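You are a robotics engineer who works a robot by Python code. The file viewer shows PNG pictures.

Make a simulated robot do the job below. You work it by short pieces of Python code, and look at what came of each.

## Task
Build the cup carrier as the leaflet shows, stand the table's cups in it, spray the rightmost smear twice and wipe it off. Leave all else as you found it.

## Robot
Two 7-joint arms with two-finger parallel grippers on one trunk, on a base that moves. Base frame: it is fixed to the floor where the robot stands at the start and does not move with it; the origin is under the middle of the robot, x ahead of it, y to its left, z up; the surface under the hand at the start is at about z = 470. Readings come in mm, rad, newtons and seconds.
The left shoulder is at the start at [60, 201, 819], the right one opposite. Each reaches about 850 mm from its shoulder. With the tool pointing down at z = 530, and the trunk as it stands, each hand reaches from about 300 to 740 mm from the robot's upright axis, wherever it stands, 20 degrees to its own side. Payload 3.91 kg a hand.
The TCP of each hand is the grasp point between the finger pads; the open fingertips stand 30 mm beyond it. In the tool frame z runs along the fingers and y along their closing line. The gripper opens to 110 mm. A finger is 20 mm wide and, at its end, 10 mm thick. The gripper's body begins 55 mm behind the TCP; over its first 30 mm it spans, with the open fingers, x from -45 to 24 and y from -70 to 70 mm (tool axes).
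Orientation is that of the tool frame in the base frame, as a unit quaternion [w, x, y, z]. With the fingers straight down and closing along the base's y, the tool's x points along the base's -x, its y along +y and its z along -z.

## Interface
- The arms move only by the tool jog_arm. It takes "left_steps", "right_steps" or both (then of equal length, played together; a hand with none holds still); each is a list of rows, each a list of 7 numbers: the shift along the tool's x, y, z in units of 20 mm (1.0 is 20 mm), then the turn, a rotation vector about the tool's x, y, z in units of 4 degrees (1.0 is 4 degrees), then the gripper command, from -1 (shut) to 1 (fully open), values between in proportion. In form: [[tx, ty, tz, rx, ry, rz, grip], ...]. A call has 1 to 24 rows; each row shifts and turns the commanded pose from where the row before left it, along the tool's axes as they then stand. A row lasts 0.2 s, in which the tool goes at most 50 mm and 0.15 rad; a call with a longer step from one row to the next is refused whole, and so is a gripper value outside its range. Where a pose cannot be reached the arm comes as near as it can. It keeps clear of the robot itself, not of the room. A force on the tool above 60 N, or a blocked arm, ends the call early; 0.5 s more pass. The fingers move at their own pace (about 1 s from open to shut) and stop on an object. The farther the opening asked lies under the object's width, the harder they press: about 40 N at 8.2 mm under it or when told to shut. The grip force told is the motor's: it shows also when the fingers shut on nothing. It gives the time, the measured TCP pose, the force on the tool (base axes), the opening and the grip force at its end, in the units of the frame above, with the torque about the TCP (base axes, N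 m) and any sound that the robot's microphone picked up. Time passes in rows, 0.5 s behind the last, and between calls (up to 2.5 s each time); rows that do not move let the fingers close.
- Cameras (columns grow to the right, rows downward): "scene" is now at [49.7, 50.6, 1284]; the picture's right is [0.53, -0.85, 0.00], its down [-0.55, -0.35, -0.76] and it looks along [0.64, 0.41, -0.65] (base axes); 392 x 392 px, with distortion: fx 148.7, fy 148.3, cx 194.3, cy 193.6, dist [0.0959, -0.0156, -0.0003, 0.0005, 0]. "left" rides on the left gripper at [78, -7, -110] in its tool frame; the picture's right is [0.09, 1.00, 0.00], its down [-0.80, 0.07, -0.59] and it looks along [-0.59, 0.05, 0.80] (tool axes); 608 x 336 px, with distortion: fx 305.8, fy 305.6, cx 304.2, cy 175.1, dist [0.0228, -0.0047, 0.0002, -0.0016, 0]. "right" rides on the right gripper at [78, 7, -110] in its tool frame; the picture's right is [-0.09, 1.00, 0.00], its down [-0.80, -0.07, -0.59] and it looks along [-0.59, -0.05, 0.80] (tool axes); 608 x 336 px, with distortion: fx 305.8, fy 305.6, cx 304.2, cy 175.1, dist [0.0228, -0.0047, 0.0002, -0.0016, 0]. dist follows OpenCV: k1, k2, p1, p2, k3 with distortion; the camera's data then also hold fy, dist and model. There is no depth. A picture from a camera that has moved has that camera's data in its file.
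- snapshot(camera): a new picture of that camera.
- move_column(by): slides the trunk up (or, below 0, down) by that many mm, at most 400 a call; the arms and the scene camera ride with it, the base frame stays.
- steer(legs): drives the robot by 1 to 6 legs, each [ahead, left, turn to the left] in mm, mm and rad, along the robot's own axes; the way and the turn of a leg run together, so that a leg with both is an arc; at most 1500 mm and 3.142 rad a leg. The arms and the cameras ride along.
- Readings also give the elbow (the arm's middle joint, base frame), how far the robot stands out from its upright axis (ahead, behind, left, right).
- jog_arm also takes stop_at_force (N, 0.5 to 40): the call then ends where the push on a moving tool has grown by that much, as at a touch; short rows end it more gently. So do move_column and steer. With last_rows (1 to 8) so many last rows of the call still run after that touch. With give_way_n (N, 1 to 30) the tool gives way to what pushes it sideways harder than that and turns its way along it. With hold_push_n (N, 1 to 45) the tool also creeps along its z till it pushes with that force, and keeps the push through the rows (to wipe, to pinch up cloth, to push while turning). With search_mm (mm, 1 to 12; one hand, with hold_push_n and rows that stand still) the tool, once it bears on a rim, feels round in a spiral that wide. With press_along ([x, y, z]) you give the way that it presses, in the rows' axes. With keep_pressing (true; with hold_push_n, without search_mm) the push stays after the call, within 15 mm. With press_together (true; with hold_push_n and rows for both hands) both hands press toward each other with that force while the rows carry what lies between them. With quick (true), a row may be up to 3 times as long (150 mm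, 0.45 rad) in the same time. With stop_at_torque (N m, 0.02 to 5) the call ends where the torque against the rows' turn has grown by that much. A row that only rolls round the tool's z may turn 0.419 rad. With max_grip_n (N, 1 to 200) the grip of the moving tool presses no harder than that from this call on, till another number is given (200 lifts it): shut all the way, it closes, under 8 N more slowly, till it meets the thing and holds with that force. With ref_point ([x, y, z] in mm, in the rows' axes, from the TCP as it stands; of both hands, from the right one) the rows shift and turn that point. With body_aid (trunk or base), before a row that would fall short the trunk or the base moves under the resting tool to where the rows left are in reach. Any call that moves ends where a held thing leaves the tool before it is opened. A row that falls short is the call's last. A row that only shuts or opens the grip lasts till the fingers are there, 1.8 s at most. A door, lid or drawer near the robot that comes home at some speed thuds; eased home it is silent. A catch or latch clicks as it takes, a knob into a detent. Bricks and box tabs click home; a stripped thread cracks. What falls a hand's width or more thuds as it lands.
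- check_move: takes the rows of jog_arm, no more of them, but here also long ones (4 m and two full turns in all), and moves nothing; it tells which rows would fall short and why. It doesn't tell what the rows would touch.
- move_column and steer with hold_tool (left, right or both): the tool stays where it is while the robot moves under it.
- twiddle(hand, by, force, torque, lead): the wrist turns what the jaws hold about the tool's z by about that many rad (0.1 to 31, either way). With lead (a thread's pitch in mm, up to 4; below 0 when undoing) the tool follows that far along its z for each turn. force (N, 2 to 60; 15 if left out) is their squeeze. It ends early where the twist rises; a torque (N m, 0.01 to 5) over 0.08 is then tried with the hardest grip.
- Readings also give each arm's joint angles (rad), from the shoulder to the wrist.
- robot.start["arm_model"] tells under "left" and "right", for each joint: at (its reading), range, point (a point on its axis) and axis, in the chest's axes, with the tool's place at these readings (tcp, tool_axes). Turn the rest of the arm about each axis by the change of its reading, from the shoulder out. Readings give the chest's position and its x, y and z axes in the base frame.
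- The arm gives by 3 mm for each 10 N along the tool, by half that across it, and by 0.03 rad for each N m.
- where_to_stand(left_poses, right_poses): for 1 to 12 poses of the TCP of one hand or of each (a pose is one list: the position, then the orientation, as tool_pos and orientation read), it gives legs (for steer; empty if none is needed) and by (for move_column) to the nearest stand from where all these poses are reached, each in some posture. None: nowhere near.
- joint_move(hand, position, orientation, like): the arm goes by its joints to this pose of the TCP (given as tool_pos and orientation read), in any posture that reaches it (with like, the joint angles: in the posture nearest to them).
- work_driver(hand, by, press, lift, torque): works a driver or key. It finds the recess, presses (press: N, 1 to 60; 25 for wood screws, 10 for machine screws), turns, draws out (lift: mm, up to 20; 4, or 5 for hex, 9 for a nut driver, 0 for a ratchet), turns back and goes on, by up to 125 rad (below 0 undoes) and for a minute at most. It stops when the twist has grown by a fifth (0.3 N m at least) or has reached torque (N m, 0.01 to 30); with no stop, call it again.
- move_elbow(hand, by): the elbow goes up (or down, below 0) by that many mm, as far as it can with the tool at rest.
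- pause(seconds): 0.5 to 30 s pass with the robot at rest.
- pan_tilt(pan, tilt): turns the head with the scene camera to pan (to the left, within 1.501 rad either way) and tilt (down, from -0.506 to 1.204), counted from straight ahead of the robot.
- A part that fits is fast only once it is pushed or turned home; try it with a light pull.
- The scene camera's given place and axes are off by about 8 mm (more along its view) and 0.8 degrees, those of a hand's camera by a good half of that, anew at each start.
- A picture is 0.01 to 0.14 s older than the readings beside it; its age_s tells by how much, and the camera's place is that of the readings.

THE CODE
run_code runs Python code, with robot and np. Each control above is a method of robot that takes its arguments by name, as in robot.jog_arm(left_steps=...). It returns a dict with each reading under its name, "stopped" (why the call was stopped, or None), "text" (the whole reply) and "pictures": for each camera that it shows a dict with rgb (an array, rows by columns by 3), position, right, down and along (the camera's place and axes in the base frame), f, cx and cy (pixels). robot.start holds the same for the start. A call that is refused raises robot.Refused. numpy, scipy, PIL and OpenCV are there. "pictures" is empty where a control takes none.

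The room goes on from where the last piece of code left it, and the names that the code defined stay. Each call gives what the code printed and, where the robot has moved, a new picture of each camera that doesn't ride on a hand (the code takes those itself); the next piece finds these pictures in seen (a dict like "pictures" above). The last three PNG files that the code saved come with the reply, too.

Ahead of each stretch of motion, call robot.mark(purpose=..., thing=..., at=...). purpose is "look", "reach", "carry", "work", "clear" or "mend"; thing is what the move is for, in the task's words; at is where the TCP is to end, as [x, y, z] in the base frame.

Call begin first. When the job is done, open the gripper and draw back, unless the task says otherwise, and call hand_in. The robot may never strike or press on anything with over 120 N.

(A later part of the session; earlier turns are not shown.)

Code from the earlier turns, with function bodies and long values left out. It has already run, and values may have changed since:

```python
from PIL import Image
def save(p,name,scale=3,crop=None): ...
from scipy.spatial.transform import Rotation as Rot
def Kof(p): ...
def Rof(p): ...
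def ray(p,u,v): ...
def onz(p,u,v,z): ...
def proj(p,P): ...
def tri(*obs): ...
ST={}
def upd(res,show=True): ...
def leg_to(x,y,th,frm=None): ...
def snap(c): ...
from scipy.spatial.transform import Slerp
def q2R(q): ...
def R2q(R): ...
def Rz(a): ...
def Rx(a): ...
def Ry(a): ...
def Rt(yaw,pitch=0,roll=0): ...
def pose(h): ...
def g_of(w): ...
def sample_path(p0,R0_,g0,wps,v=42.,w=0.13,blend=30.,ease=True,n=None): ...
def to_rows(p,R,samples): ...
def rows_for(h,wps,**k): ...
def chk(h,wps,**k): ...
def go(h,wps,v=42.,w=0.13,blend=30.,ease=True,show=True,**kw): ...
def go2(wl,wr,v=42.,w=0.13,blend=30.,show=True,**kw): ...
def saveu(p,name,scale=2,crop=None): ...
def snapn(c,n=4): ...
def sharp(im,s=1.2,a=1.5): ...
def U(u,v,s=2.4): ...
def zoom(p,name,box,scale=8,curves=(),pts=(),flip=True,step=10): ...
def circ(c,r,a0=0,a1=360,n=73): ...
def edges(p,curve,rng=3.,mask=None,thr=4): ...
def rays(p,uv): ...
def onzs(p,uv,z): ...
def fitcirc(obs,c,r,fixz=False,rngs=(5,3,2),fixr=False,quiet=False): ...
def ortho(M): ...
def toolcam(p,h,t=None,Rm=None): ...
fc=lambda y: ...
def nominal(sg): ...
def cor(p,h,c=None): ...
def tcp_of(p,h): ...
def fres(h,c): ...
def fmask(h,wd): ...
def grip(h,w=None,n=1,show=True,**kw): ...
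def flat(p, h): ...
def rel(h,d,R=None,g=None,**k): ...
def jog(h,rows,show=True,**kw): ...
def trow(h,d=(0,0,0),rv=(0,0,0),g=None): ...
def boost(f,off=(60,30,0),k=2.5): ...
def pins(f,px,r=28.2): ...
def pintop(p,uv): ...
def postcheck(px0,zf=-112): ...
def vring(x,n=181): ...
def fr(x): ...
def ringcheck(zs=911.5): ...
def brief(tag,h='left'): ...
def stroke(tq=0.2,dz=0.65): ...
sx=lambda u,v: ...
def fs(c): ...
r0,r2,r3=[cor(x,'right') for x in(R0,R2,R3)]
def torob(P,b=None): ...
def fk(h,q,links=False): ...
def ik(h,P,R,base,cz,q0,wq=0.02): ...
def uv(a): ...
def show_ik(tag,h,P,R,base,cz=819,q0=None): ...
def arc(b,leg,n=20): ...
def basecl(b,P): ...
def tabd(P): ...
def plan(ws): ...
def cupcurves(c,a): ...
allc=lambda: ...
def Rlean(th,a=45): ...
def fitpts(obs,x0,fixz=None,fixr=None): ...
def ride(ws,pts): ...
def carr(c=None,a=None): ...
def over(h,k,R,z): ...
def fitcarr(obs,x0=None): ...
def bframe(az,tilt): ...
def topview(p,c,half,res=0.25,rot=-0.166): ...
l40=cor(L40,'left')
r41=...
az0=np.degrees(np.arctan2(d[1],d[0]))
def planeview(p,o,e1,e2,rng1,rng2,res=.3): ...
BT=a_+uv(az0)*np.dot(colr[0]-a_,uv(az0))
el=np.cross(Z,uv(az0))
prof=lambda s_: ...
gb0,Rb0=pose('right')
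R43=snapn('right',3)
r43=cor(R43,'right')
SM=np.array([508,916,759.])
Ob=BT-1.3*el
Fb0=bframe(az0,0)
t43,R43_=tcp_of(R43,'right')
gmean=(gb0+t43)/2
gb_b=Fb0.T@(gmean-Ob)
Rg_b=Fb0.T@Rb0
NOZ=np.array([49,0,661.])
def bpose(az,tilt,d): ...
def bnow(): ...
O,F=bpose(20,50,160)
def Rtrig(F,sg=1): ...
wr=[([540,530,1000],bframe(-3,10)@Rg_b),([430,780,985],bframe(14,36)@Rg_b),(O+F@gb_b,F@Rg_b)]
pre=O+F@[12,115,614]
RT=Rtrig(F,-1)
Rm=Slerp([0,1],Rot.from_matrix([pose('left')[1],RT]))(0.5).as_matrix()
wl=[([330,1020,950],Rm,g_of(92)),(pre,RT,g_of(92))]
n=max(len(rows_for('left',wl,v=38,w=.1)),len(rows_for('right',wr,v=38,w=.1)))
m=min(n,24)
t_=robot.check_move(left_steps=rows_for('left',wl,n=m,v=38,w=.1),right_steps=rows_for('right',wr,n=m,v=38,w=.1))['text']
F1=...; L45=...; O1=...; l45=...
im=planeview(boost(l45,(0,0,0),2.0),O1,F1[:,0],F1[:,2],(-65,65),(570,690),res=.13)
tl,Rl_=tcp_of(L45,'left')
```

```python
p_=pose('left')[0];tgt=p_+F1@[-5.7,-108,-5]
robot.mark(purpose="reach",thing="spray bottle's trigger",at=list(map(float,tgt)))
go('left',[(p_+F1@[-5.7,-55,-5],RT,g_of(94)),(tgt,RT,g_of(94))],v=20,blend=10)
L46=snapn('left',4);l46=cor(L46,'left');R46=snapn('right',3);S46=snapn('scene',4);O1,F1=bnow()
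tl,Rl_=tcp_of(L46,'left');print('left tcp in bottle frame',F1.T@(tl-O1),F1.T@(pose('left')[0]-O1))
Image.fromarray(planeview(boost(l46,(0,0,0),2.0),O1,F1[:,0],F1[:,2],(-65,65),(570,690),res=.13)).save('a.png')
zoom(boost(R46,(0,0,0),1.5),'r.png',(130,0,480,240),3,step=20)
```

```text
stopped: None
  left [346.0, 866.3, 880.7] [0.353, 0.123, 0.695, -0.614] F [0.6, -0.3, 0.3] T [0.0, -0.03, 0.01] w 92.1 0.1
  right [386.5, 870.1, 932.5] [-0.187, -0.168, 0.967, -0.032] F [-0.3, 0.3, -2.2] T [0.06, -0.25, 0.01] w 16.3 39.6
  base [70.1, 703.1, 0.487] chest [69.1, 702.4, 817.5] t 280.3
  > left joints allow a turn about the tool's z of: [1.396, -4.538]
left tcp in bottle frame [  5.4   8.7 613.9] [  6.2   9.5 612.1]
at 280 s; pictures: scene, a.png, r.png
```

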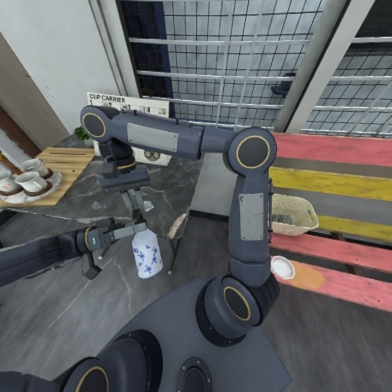

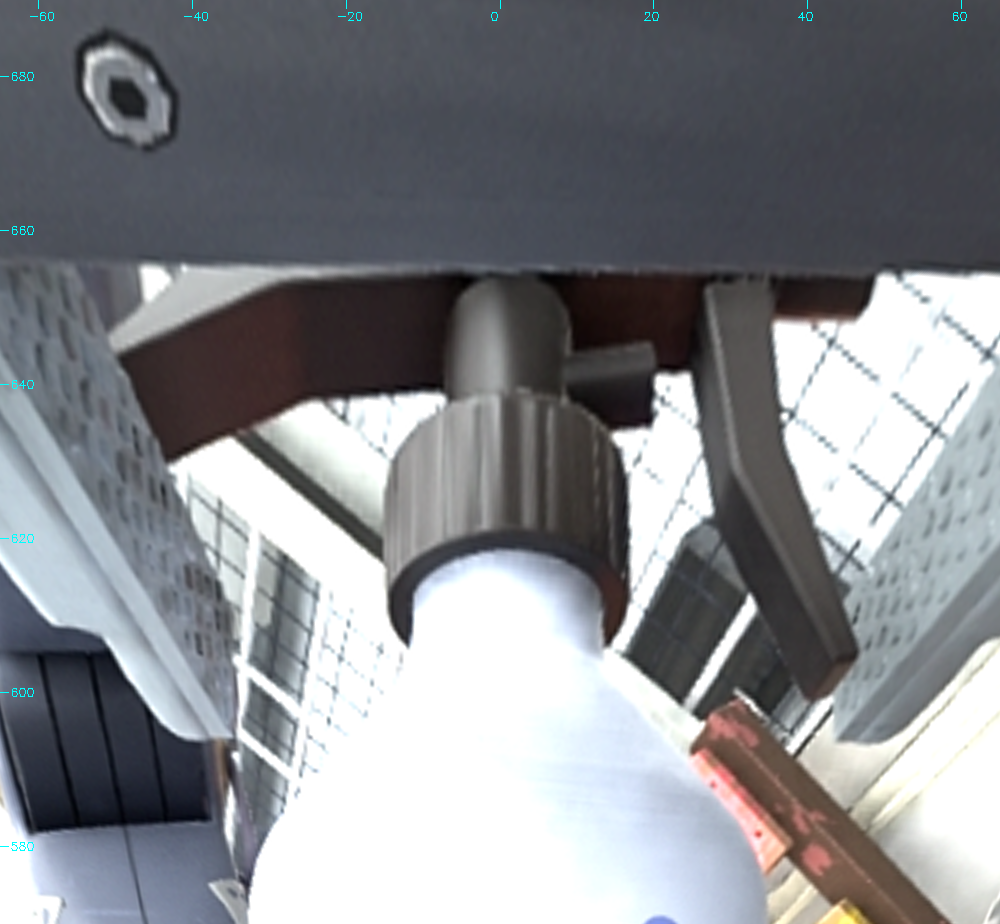

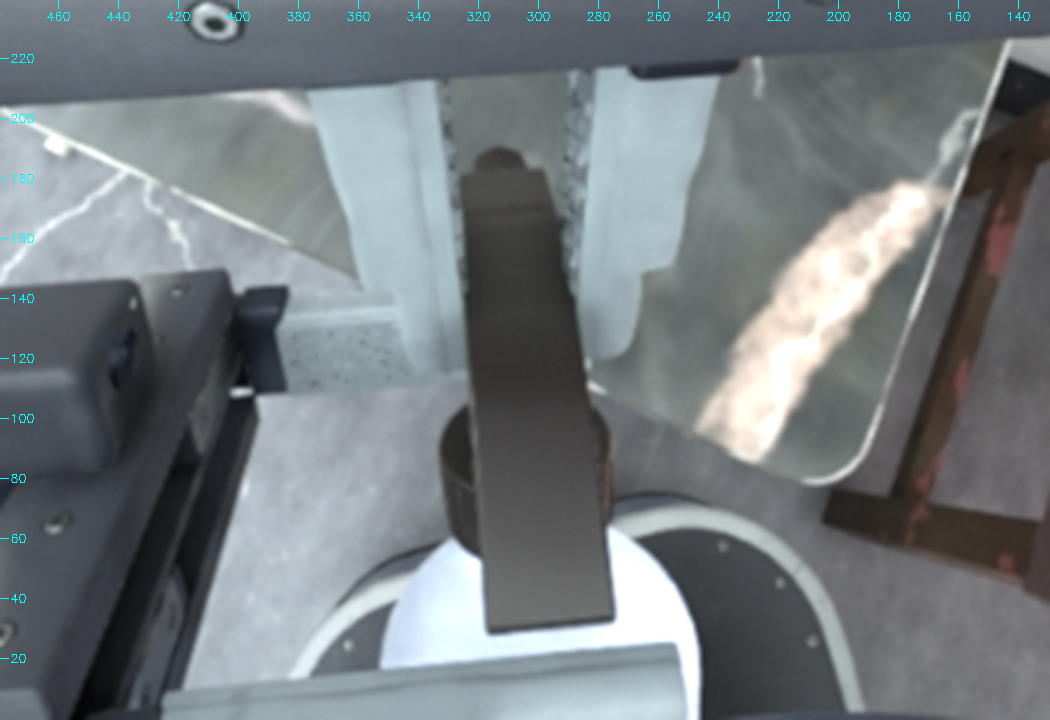

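```python
robot.mark(purpose="work",thing="spray bottle's trigger",at=list(map(float,pose('left')[0])))
res=jog('left',[trow('left',1.6*F1[:,0],g=g_of(84)),trow('left',g=-1)],max_grip_n=200)
L47=snap('left');S47=snap('scene');R47=snap('right');l47=cor(L47,'left')
Image.fromarray(planeview(boost(l47,(0,0,0),2.0),O1,F1[:,0],F1[:,2],(-65,65),(570,690),res=.16)).save('a.png')
zoom(boost(R47,(0,0,0),1.5),'r.png',(130,0,480,240),3,step=20)
S47=snapn('scene',4)
Image.fromarray(np.hstack([zoom(x,None,(110,180,180,240),9,flip=False) for x in(S46,S47)])).save('b.png')
```

```text
stopped: None
  left [347.6, 867.4, 879.9] [0.354, 0.124, 0.695, -0.613] F [-1.3, 0.9, 0.2] T [0.04, -0.04, -0.03] w 44.7 40.2
  right [388.4, 870.0, 933.8] [-0.189, -0.168, 0.967, -0.034] F [0.8, -1.0, 0.2] T [0.08, -0.16, 0.04] w 16.3 40.0
  base [70.1, 703.1, 0.487] chest [69.2, 702.4, 817.5] t 282.4
  > left joints allow a turn about the tool's z of: [1.396, -4.538]
  > heard: click
at 282 s; pictures: scene, a.png, r.png, b.png
```

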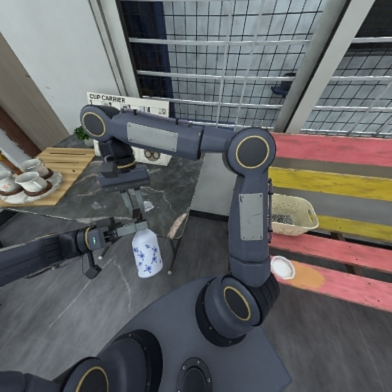

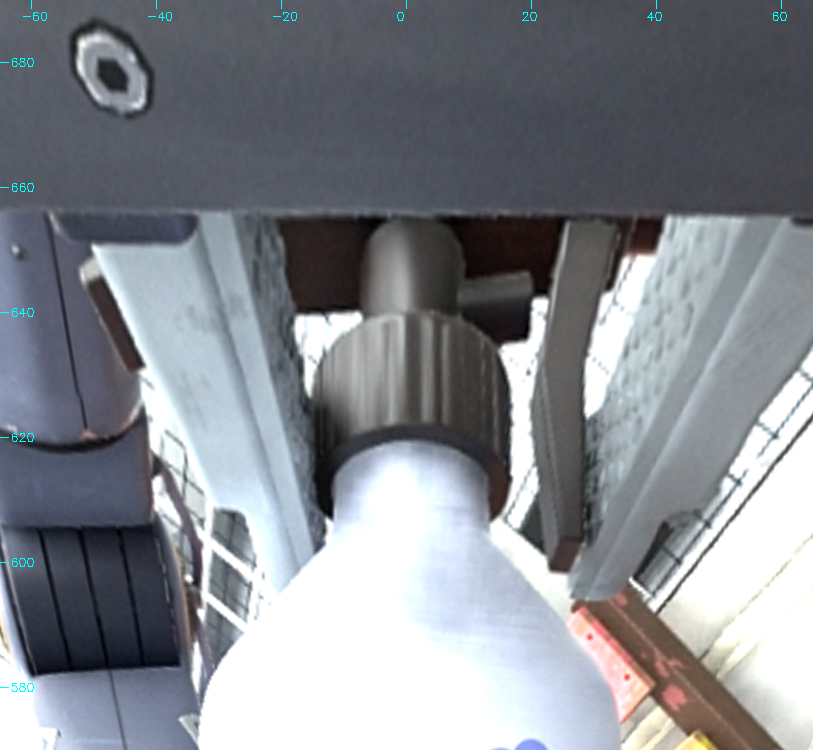

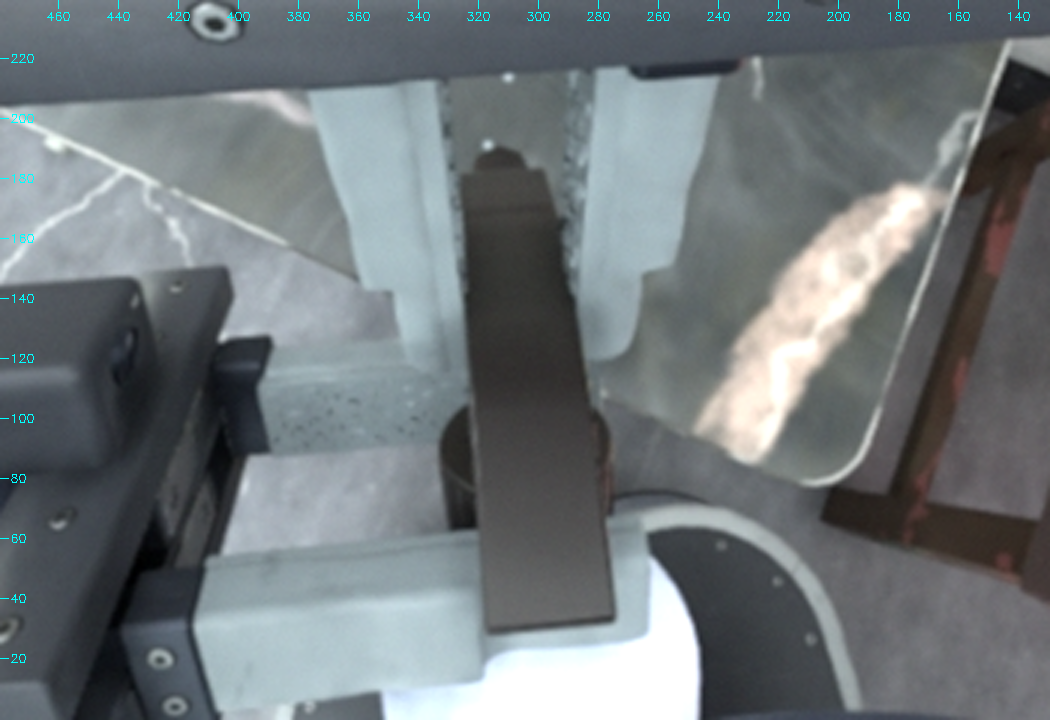

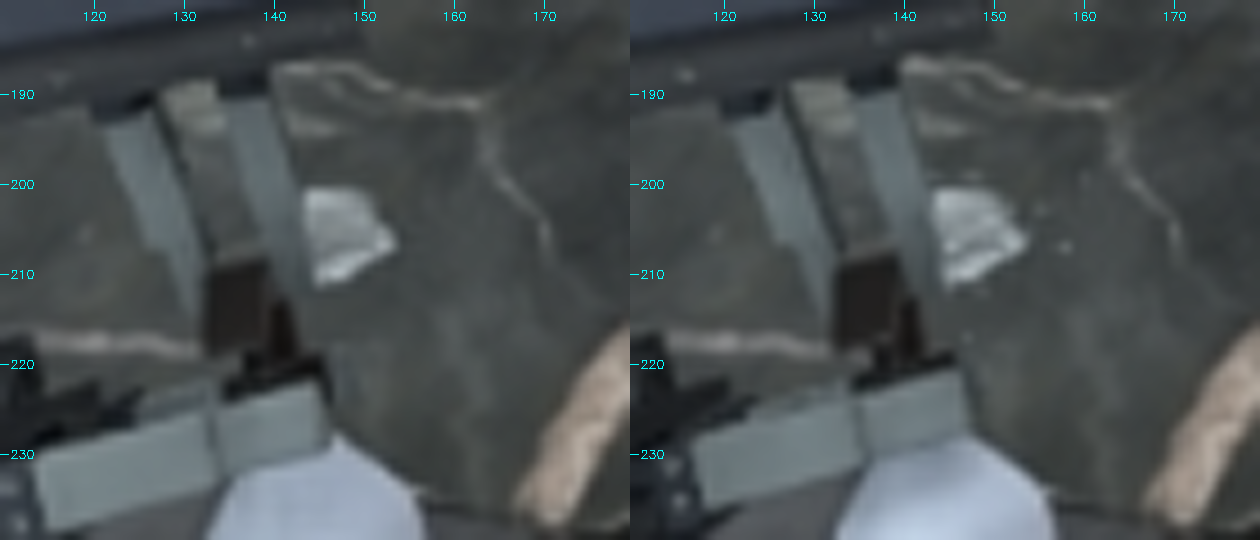

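```python
grip('left',88,n=2)
L48=snap('left');a=planeview(boost(cor(L48,'left'),(0,0,0),2.0),O1,F1[:,0],F1[:,2],(-65,65),(570,690),res=.22)
grip('left')
L49=snap('left');b=planeview(boost(cor(L49,'left'),(0,0,0),2.0),O1,F1[:,0],F1[:,2],(-65,65),(570,690),res=.22)
Image.fromarray(np.hstack([a,b])).save('a.png')
S49=snapn('scene',4);R49=snap('right')
zoom(boost(R49,(0,0,0),1.5),'r.png',(130,0,480,240),3,step=20)
Image.fromarray(np.hstack([zoom(x,None,(110,180,180,240),9,flip=False) for x in(S47,S49)])).save('b.png')
```

```text
stopped: None
  left [348.5, 867.1, 880.7] [0.354, 0.122, 0.696, -0.613] F [0.0, -0.4, -0.5] T [0.02, 0.02, 0.01] w 87.5 0.0
  right [388.5, 870.3, 934.1] [-0.187, -0.168, 0.967, -0.033] F [0.6, -0.5, -2.5] T [0.12, -0.22, -0.02] w 16.3 40.3
  base [70.1, 703.1, 0.487] chest [69.1, 702.4, 817.5] t 283.4
  > left joints allow a turn about the tool's z of: [1.396, -4.538]
stopped: None
  left [347.9, 866.5, 879.9] [0.353, 0.122, 0.696, -0.614] F [-3.4, -0.3, 0.0] T [0.05, -0.03, 0.0] w 44.7 39.0
  right [389.7, 869.8, 935.2] [-0.188, -0.167, 0.967, -0.033] F [3.8, 0.7, 0.3] T [0.08, -0.18, -0.04] w 16.3 40.1
  base [70.1, 703.1, 0.487] chest [69.1, 702.4, 817.5] t 285.0
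  > left joints allow a turn about the tool's z of: [1.396, -4.538]
  > heard: click
at 285 s; pictures: scene, a.png, r.png, b.png
```

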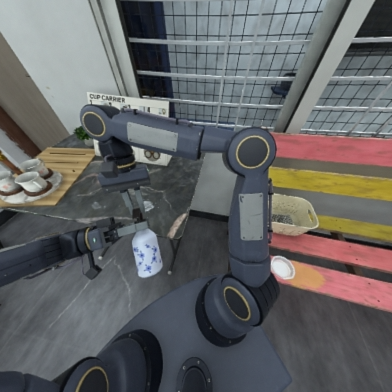

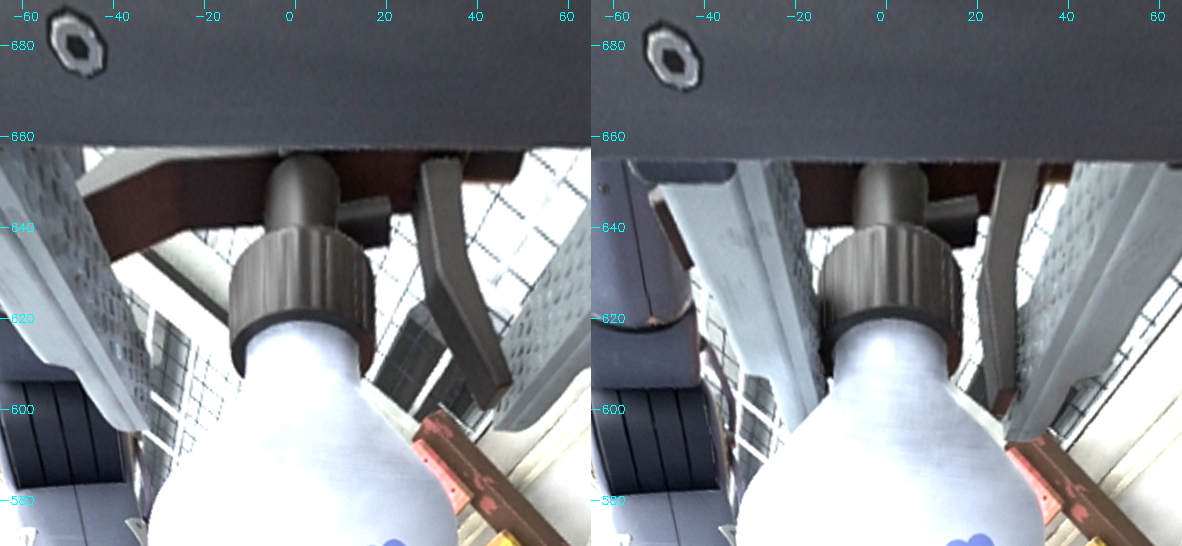

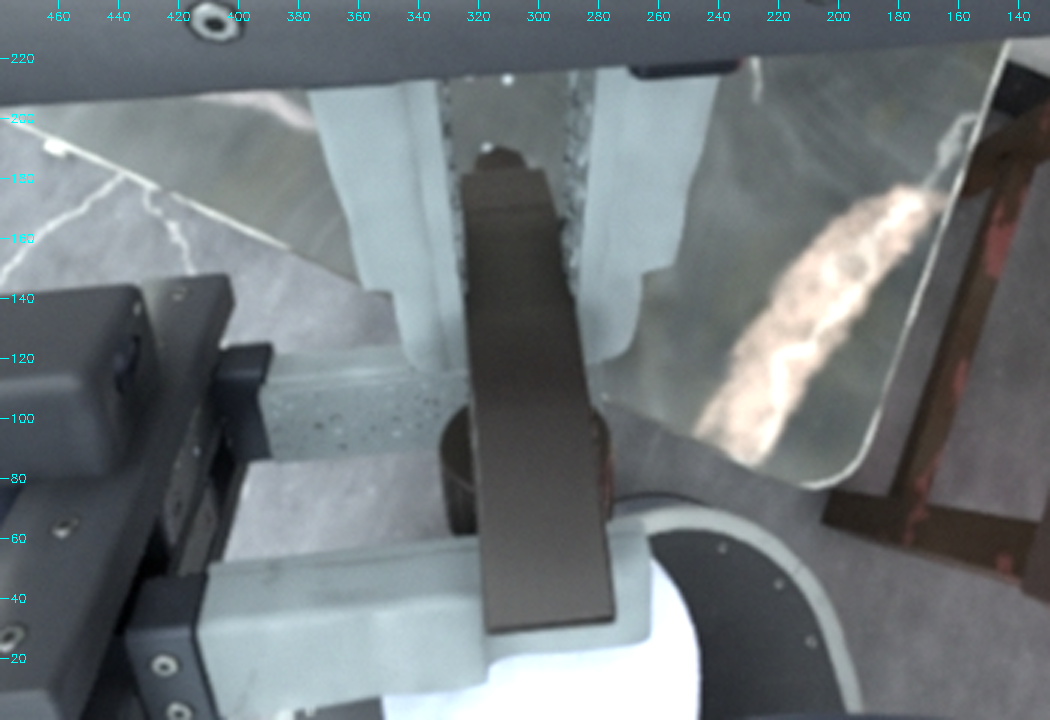

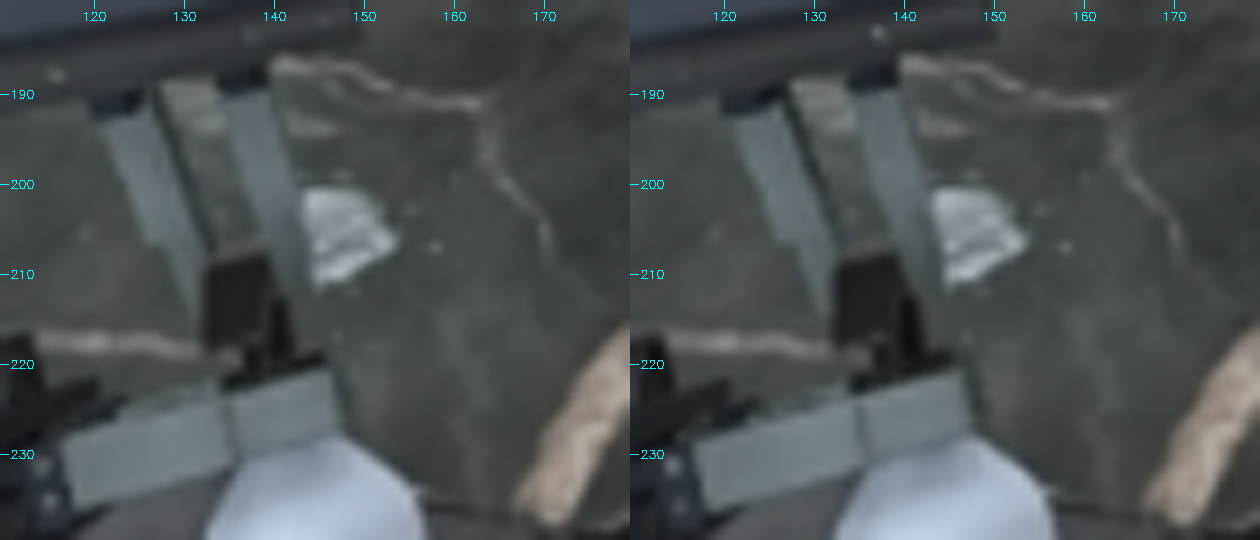

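```python
robot.mark(purpose="clear",thing="spray bottle's trigger",at=[350.,1105.,978.])
grip('left',94,show=False)
pl=pose('left')[0];pr,Rr=pose('right')
wl=[(pl+70*F1[:,1],RT),([350,1105,978],Rt(np.radians(-50),np.radians(32)))]
wr=[(pr-45*F1[:,1],Rr),([440,750,990],bframe(12,32)@Rg_b),([540,530,1000],bframe(-3,10)@Rg_b),(gb0+[0,0,190],Rb0),(gb0+[0,0,25],Rb0)]
rr=rows_for('right',wr,v=40,w=.11,blend=45);rl=rows_for('left',wl,v=36,w=.11,blend=20);rl+=[[0,0,0,0,0,0,rl[-1][6]]]*(len(rr)-len(rl));print(len(rr))
t_=robot.check_move(left_steps=rl[:24],right_steps=rr[:24])['text'];print(t_)
if 'every row' in t_ and ST['left_gripper_width']>85:
    robot.mark(purpose="carry",thing="spray bottle",at=list(map(float,gb0)))
    for i in range(0,len(rr),24):
        res=upd(robot.jog_arm(left_steps=rl[i:i+24],right_steps=rr[i:i+24]))
        if res['stopped']:break
    R50=snapn('right',3);L50=snapn('left',4);l50=cor(L50,'left');r50=cor(R50,'right')
    Image.fromarray(np.vstack([zoom(x,None,(0,0,608,220),2,step=20) for x in(R43,R50)])).save('r.png')
    Image.fromarray(np.hstack([topview(l40,SM,130,.45),topview(l50,SM,130,.45)])).save('a.png');print(pose('right')[0]-gb0)
```

```text
23
every row is in reach
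stopped: None
  left [348.7, 1105.1, 978.1] [0.252, 0.405, 0.871, -0.116] F [-0.4, -0.4, 0.2] T [0.01, 0.05, 0.02] w 93.7 0.1
  right [634.6, 298.9, 699.6] [0.237, 0.168, 0.956, -0.042] F [-0.2, -0.8, -3.2] T [0.04, 0.02, 0.04] w 16.2 40.0
  base [70.1, 703.1, 0.487] chest [69.9, 701.8, 817.4] t 291.6
  > left joints allow a turn about the tool's z of: [1.571, -4.363]
  > right joints allow a turn about the tool's z of: [4.189, -3.665]
[ 0.4  0.2 24.3]
at 292 s; pictures: scene, r.png, a.png
```

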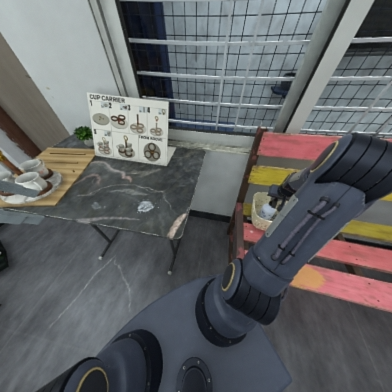

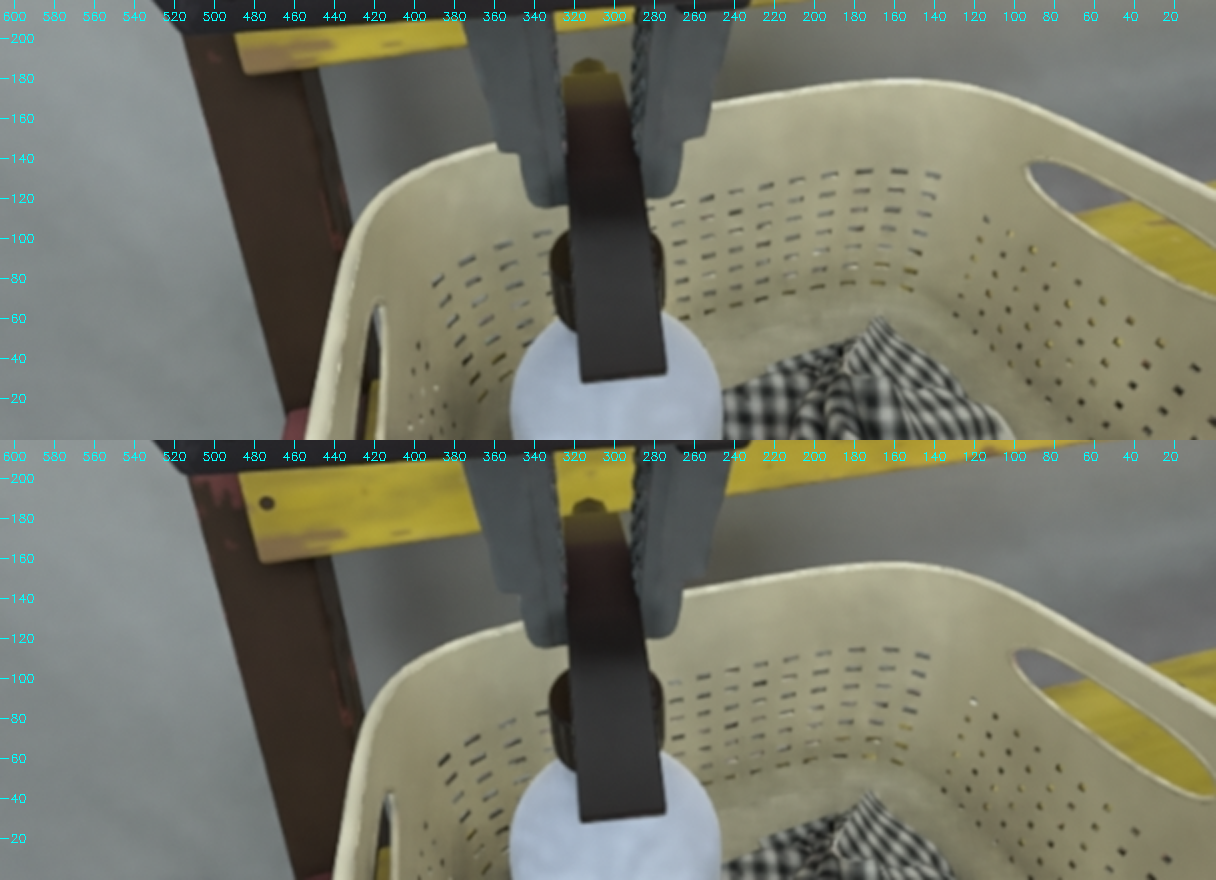

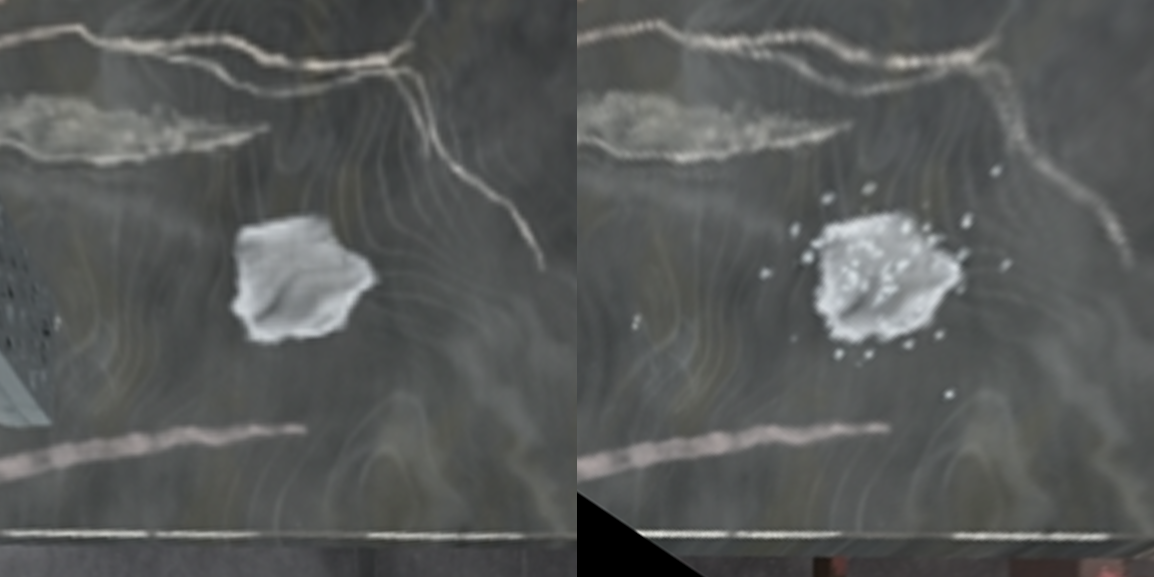

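```python
jog('right',[trow('right',[0,0,-5])]*4+[trow('right',[0,0,-2])]*5,stop_at_force=4,show=False);brief('down','right');print(pose('right')[0]-gb0)
if abs(pose('right')[0][2]-gb0[2])<4:
    robot.mark(purpose="clear",thing="spray bottle",at=list(map(float,gb0-60*Rb0[:,2])))
    grip('right',44,show=False)
    robot.mark(purpose="reach",thing="cloth",at=[620.,185.,515.])
    go('right',[(gb0-50*Rb0[:,2]+[0,0,10],Rb0),([585,185,720],Rt(np.radians(-10)),g_of(70)),([585,180,680],Rt(np.radians(-10)),g_of(80))],v=32,blend=20)
    R51=snapn('right',4);r51=cor(R51,'right');zoom(r51,'r.png',(0,0,608,240),2.4,step=20);zoom(r51,'a.png',(230,30,390,170),7)
```

```text
down [635.0, 299.1, 675.5] yaw -19.9 F [0.5, 1.1, 0.6] T [0.0, -0.03, 0.0] w 16.2 39.8 stopped in row 9 (right hand): the force on the tool changed by as much as was asked; the commanded pose now lies on the row's line, as far along as the tool got []
[0.8 0.4 0.2]
stopped: None
  left [348.9, 1105.0, 978.2] [0.252, 0.405, 0.871, -0.116] F [-0.7, 0.3, -0.7] T [0.02, 0.0, 0.0] w 93.7 0.1
  right [584.7, 177.4, 680.2] [-0.001, 0.089, 0.996, 0.001] F [0.5, -1.6, -1.0] T [0.0, -0.01, -0.01] w 80.4 0.1
  base [70.1, 703.1, 0.487] chest [69.9, 701.5, 817.5] t 296.9
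  > right joints allow a turn about the tool's z of: [4.189, -2.618]
at 297 s; pictures: scene, r.png, a.png
```

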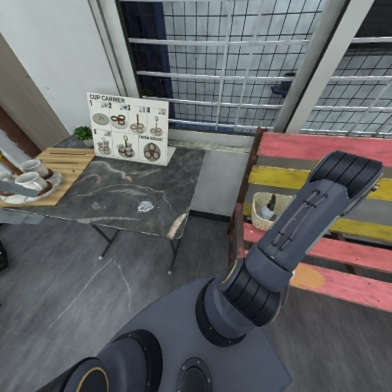

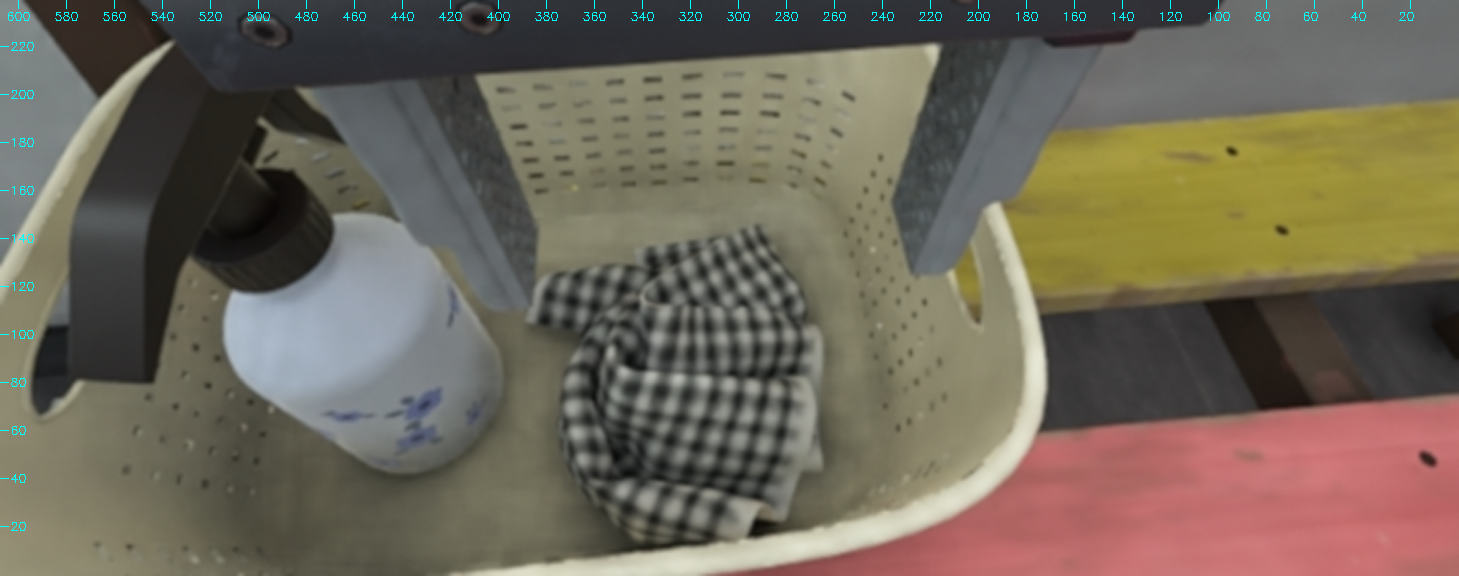

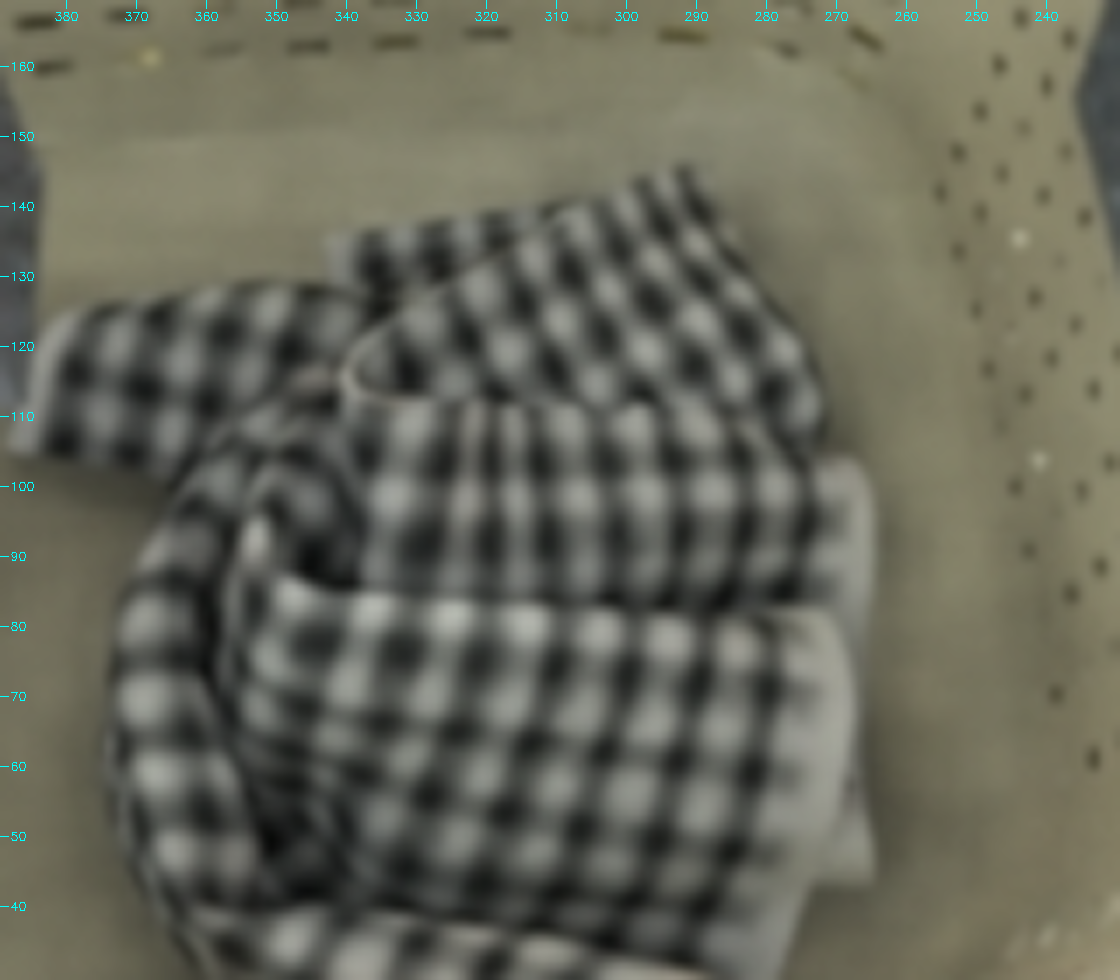

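```python
print('far corner',tri((r51,292,145),(r43,167,60),(r41,206,46),(r50,172,42)))
print('loop',tri((r51,340,115),(r43,184,34),(r41,223,22)))
print('near left',tri((r51,387,105),(r0,428,88)))
zoom(r0,'a.png',(360,55,440,130),10)
rim51=[(420,0),(330,9),(260,16),(220,28),(190,48),(176,80),(182,125),(192,150)]
rim0=[(440,62),(400,62),(378,68),(364,85),(355,120),(353,150),(365,165),(400,170),(480,70)]
rim43=[(350,146),(240,167),(200,175),(150,178),(110,172),(60,149),(10,127)]
for z in(590,600,610,620):
    im=np.zeros((500,500,3),np.uint8)
    ds=[]
    for p_,q,cl in((r51,rim51,(255,0,0)),(r0,rim0,(0,255,0)),(r43,rim43,(0,128,255))):
        P=(onzs(p_,q,z)-[620,185,0])@Rz(np.radians(-10));print(z,P[:,:2].round().astype(int).tolist())
cl=[(387,105),(380,125),(292,145),(265,100),(265,43),(300,15),(345,15),(373,60)]
for z in(480,495):print('cloth',z,((onzs(r51,cl,z)-[620,185,0])@Rz(np.radians(-10)))[:,:2].round().astype(int).tolist())
print('bench',tri((r51,13,48),(r0,251,47)),tri((r51,74,143),(r0,252.5,101)))
```

```text
far corner (array([679.4, 136.1, 491.6]), [1.2, 1.2, 3.0, 1.4])
loop (array([644.1, 196.4, 522.7]), [2.9, 2.1, 1.9])
near left (array([614.1, 230.2, 543.9]), [17.1, 17.1])
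590 [[-82, 56], [-82, 4], [-82, -37], [-78, -63], [-68, -84], [-50, -100], [-17, -107], [5, -107]]
590 [[-89, 17], [-84, -47], [-71, -80], [-42, -97], [23, -101], [87, -93], [119, -63], [126, 10], [-81, 86]]
590 [[132, 128], [136, 12], [139, -36], [127, -88], [101, -115], [51, -117], [14, -121]]
600 [[-83, 53], [-84, 4], [-84, -36], [-80, -60], [-71, -81], [-53, -96], [-21, -102], [-1, -102]]
600 [[-91, 12], [-86, -51], [-74, -83], [-45, -100], [18, -103], [80, -95], [113, -66], [119, 6], [-84, 80]]
600 [[114, 129], [118, 21], [121, -24], [110, -73], [86, -97], [39, -100], [5, -103]]
610 [[-85, 50], [-85, 3], [-85, -35], [-81, -57], [-73, -77], [-56, -91], [-26, -98], [-7, -97]]
610 [[-94, 7], [-89, -54], [-77, -86], [-49, -102], [14, -105], [74, -98], [106, -69], [112, 2], [-87, 74]]
610 [[97, 130], [101, 30], [103, -11], [93, -57], [70, -80], [27, -82], [-5, -85]]
620 [[-86, 47], [-87, 2], [-87, -33], [-83, -55], [-75, -73], [-59, -87], [-31, -93], [-12, -92]]
620 [[-96, 3], [-92, -57], [-80, -88], [-52, -104], [9, -107], [68, -100], [99, -72], [105, -3], [-89, 68]]
620 [[79, 131], [83, 39], [85, 1], [76, -41], [55, -62], [15, -64], [-14, -67]]
cloth 480 [[33, 69], [56, 63], [73, -40], [14, -62], [-43, -52], [-63, -16], [-60, 25], [-17, 52]]
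cloth 495 [[26, 65], [48, 60], [64, -38], [8, -60], [-46, -50], [-66, -16], [-62, 23], [-21, 49]]
bench (array([ 512.2, -102.4,  469.4]), [1.0, 1.0]) (array([ 620. , -121. ,  469.6]), [1.5, 1.5])
at 297 s; pictures: a.png
```

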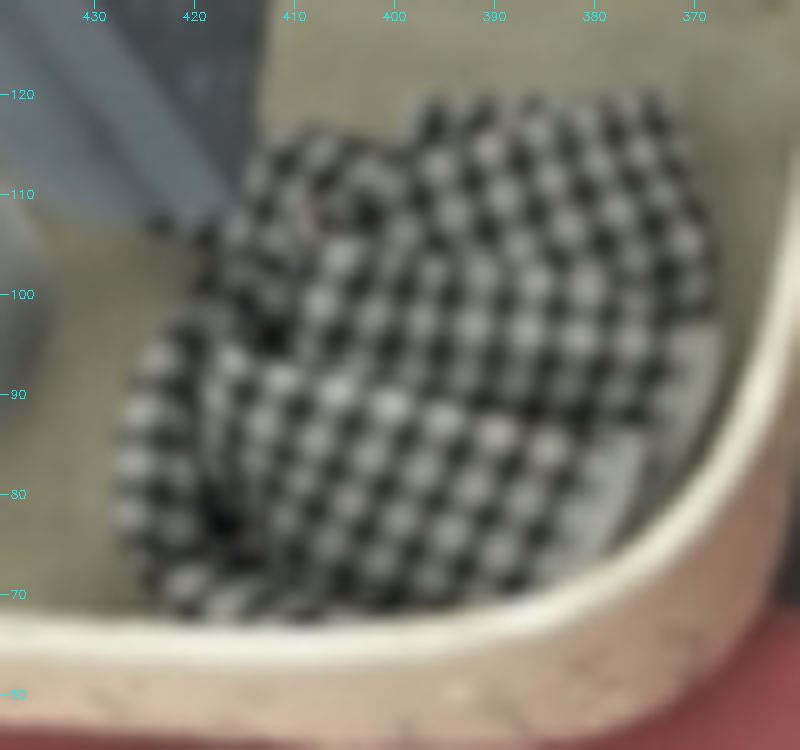

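```python
for a_,b_ in(((347,84),(416,93.5)),((314,80),(400.5,89)),((284,77),(384.5,84.5)),((369,69),(426,83.5)),((333,98),(407,99.5)),((267,101),(368.5,96)),((340,115),(408.5,107.5)),((292,145),(374,119.5)),((348,35),(420.5,71))):
    P,e=tri((r51,*a_),(r0,*b_));print(a_,((P-[620,185,0])@Rz(np.radians(-10))).round(),e)
CL=np.array([620,185,0])+Rz(np.radians(-10))@[5,2,0]
Rc=Rt(np.radians(-10),np.radians(-8))
chk('right',[(CL+[5,0,620],Rc),(CL+[0,0,512],Rc)]);
print('camera',(CL+[0,0,520]+Rc@[78,7,-110]-[620,185,0])@Rz(np.radians(-10)))
```

```text
(347, 84) [-11.  21. 525.] [0.7, 0.7]
(314, 80) [-15.  -8. 516.] [0.7, 0.7]
(284, 77) [-15. -36. 501.] [0.3, 0.3]
(369, 69) [-20.  44. 504.] [3.7, 3.7]
(333, 98) [  3.   8. 521.] [1.2, 1.2]
(267, 101) [ 15. -59. 485.] [1.8, 1.8]
(340, 115) [ 17.  14. 527.] [0.7, 0.7]
(292, 145) [ 65. -38. 494.] [0.1, 0.1]
(348, 35) [-48.  24. 505.] [0.3, 0.3]
6 every row is in reach
camera [-56.9   9.  639.8]
at 297 s; pictures: scene
```

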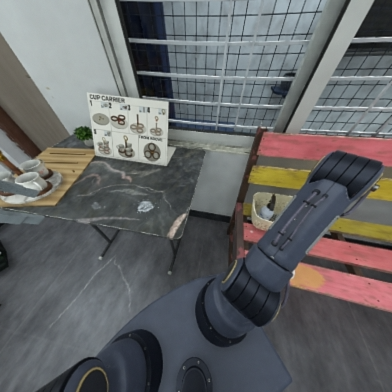

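```python
CL=np.array([620,185,0])+Rz(np.radians(-10))@[4,7,0];Rc=Rt(np.radians(-10),np.radians(-6))
robot.mark(purpose="reach",thing="cloth",at=list(map(float,CL+[0,0,520])))
go('right',[(CL+[2,0,625],Rc,g_of(80)),(CL+[0,0,556],Rc,g_of(80))],v=26,blend=20,show=False);brief('above','right')
R52=snapn('right',3)
if not ST['stopped'] and np.linalg.norm(ST['right_wrist_force'])<3:
    go('right',[(CL+[0,0,519],Rc)],v=5,ease=False,stop_at_force=4,show=False);brief('down','right')
R53=snapn('right',3)
Image.fromarray(np.vstack([zoom(x,None,(0,0,608,230),2.2,step=20) for x in(R52,R53)])).save('r.png')
```

```text
above [625.7, 193.6, 557.2] yaw -9.7 F [-1.3, 0.2, -0.7] T [-0.01, 0.01, -0.01] w 80.4 0.1 None []
down [625.8, 191.4, 518.5] yaw -10.1 F [0.4, 0.1, 0.1] T [-0.02, 0.01, 0.01] w 80.4 0.2 None []
at 301 s; pictures: scene, r.png
```

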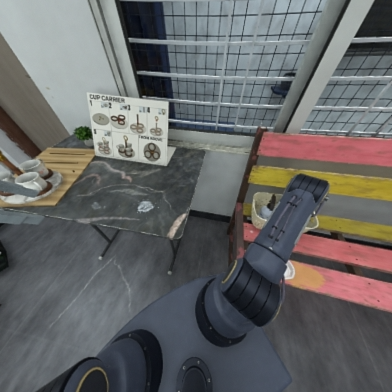

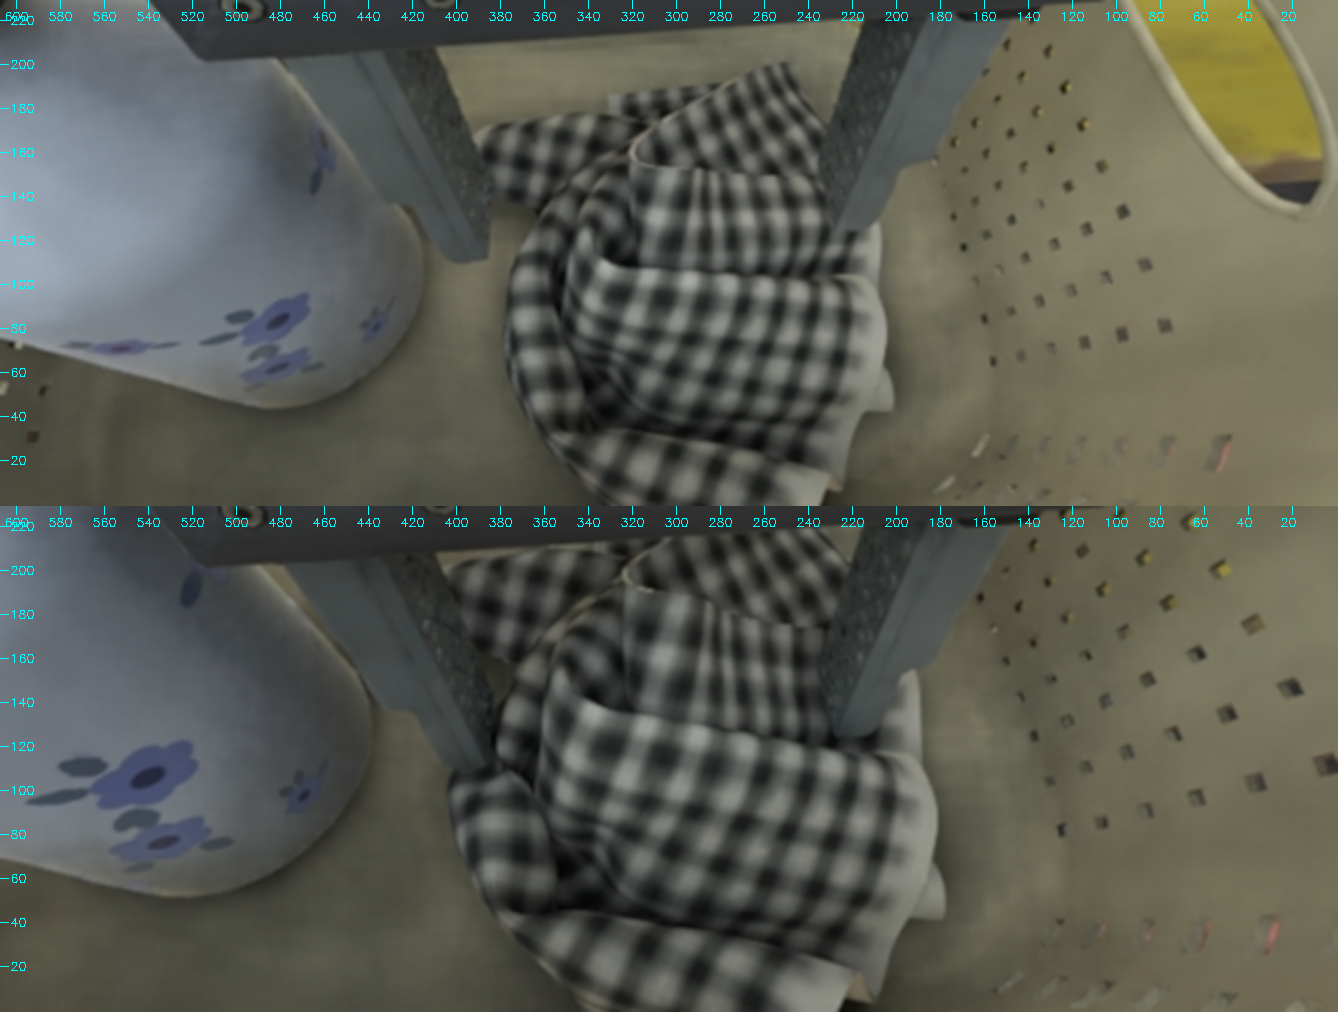

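```python
grip('right',n=2,max_grip_n=200);gc0=pose('right')[0]
R54=snapn('right',2)
robot.mark(purpose="carry",thing="cloth",at=[508.,916.,805.])
if ST['right_gripper_width']>1.0:
    go('right',[(gc0+[3,0,200],Rc)],v=30)
R55=snapn('right',2);S55=snapn('scene',3);L55=snapn('left',3)
Image.fromarray(np.vstack([zoom(x,None,(0,0,608,230),2.2,step=20) for x in(R54,R55)])).save('r.png')
zoom(S55,'a.png',(235,150,335,250),8,flip=False)
```

```text
stopped: None
  left [348.8, 1104.9, 978.2] [0.252, 0.405, 0.871, -0.116] F [0.4, 0.3, 1.2] T [0.02, 0.02, 0.0] w 93.7 0.1
  right [625.4, 191.0, 518.4] [-0.05, 0.088, 0.995, 0.009] F [0.2, -0.1, 0.4] T [-0.01, 0.0, 0.0] w 4.5 39.6
  base [70.1, 703.1, 0.487] chest [70.0, 701.6, 817.5] t 303.9
  > right joints allow a turn about the tool's z of: [3.84, -2.793]
stopped: None
  left [348.8, 1104.9, 978.2] [0.252, 0.405, 0.871, -0.116] F [-0.6, 0.5, 0.1] T [0.01, -0.01, -0.01] w 93.7 0.1
  right [627.3, 193.7, 719.0] [-0.053, 0.089, 0.995, 0.003] F [0.1, 0.1, -0.3] T [0.04, 0.0, -0.02] w 4.5 39.6
  base [70.1, 703.1, 0.487] chest [70.0, 701.6, 817.4] t 306.0
  > right joints allow a turn about the tool's z of: [3.84, -2.618]
at 307 s; pictures: scene, r.png, a.png
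```

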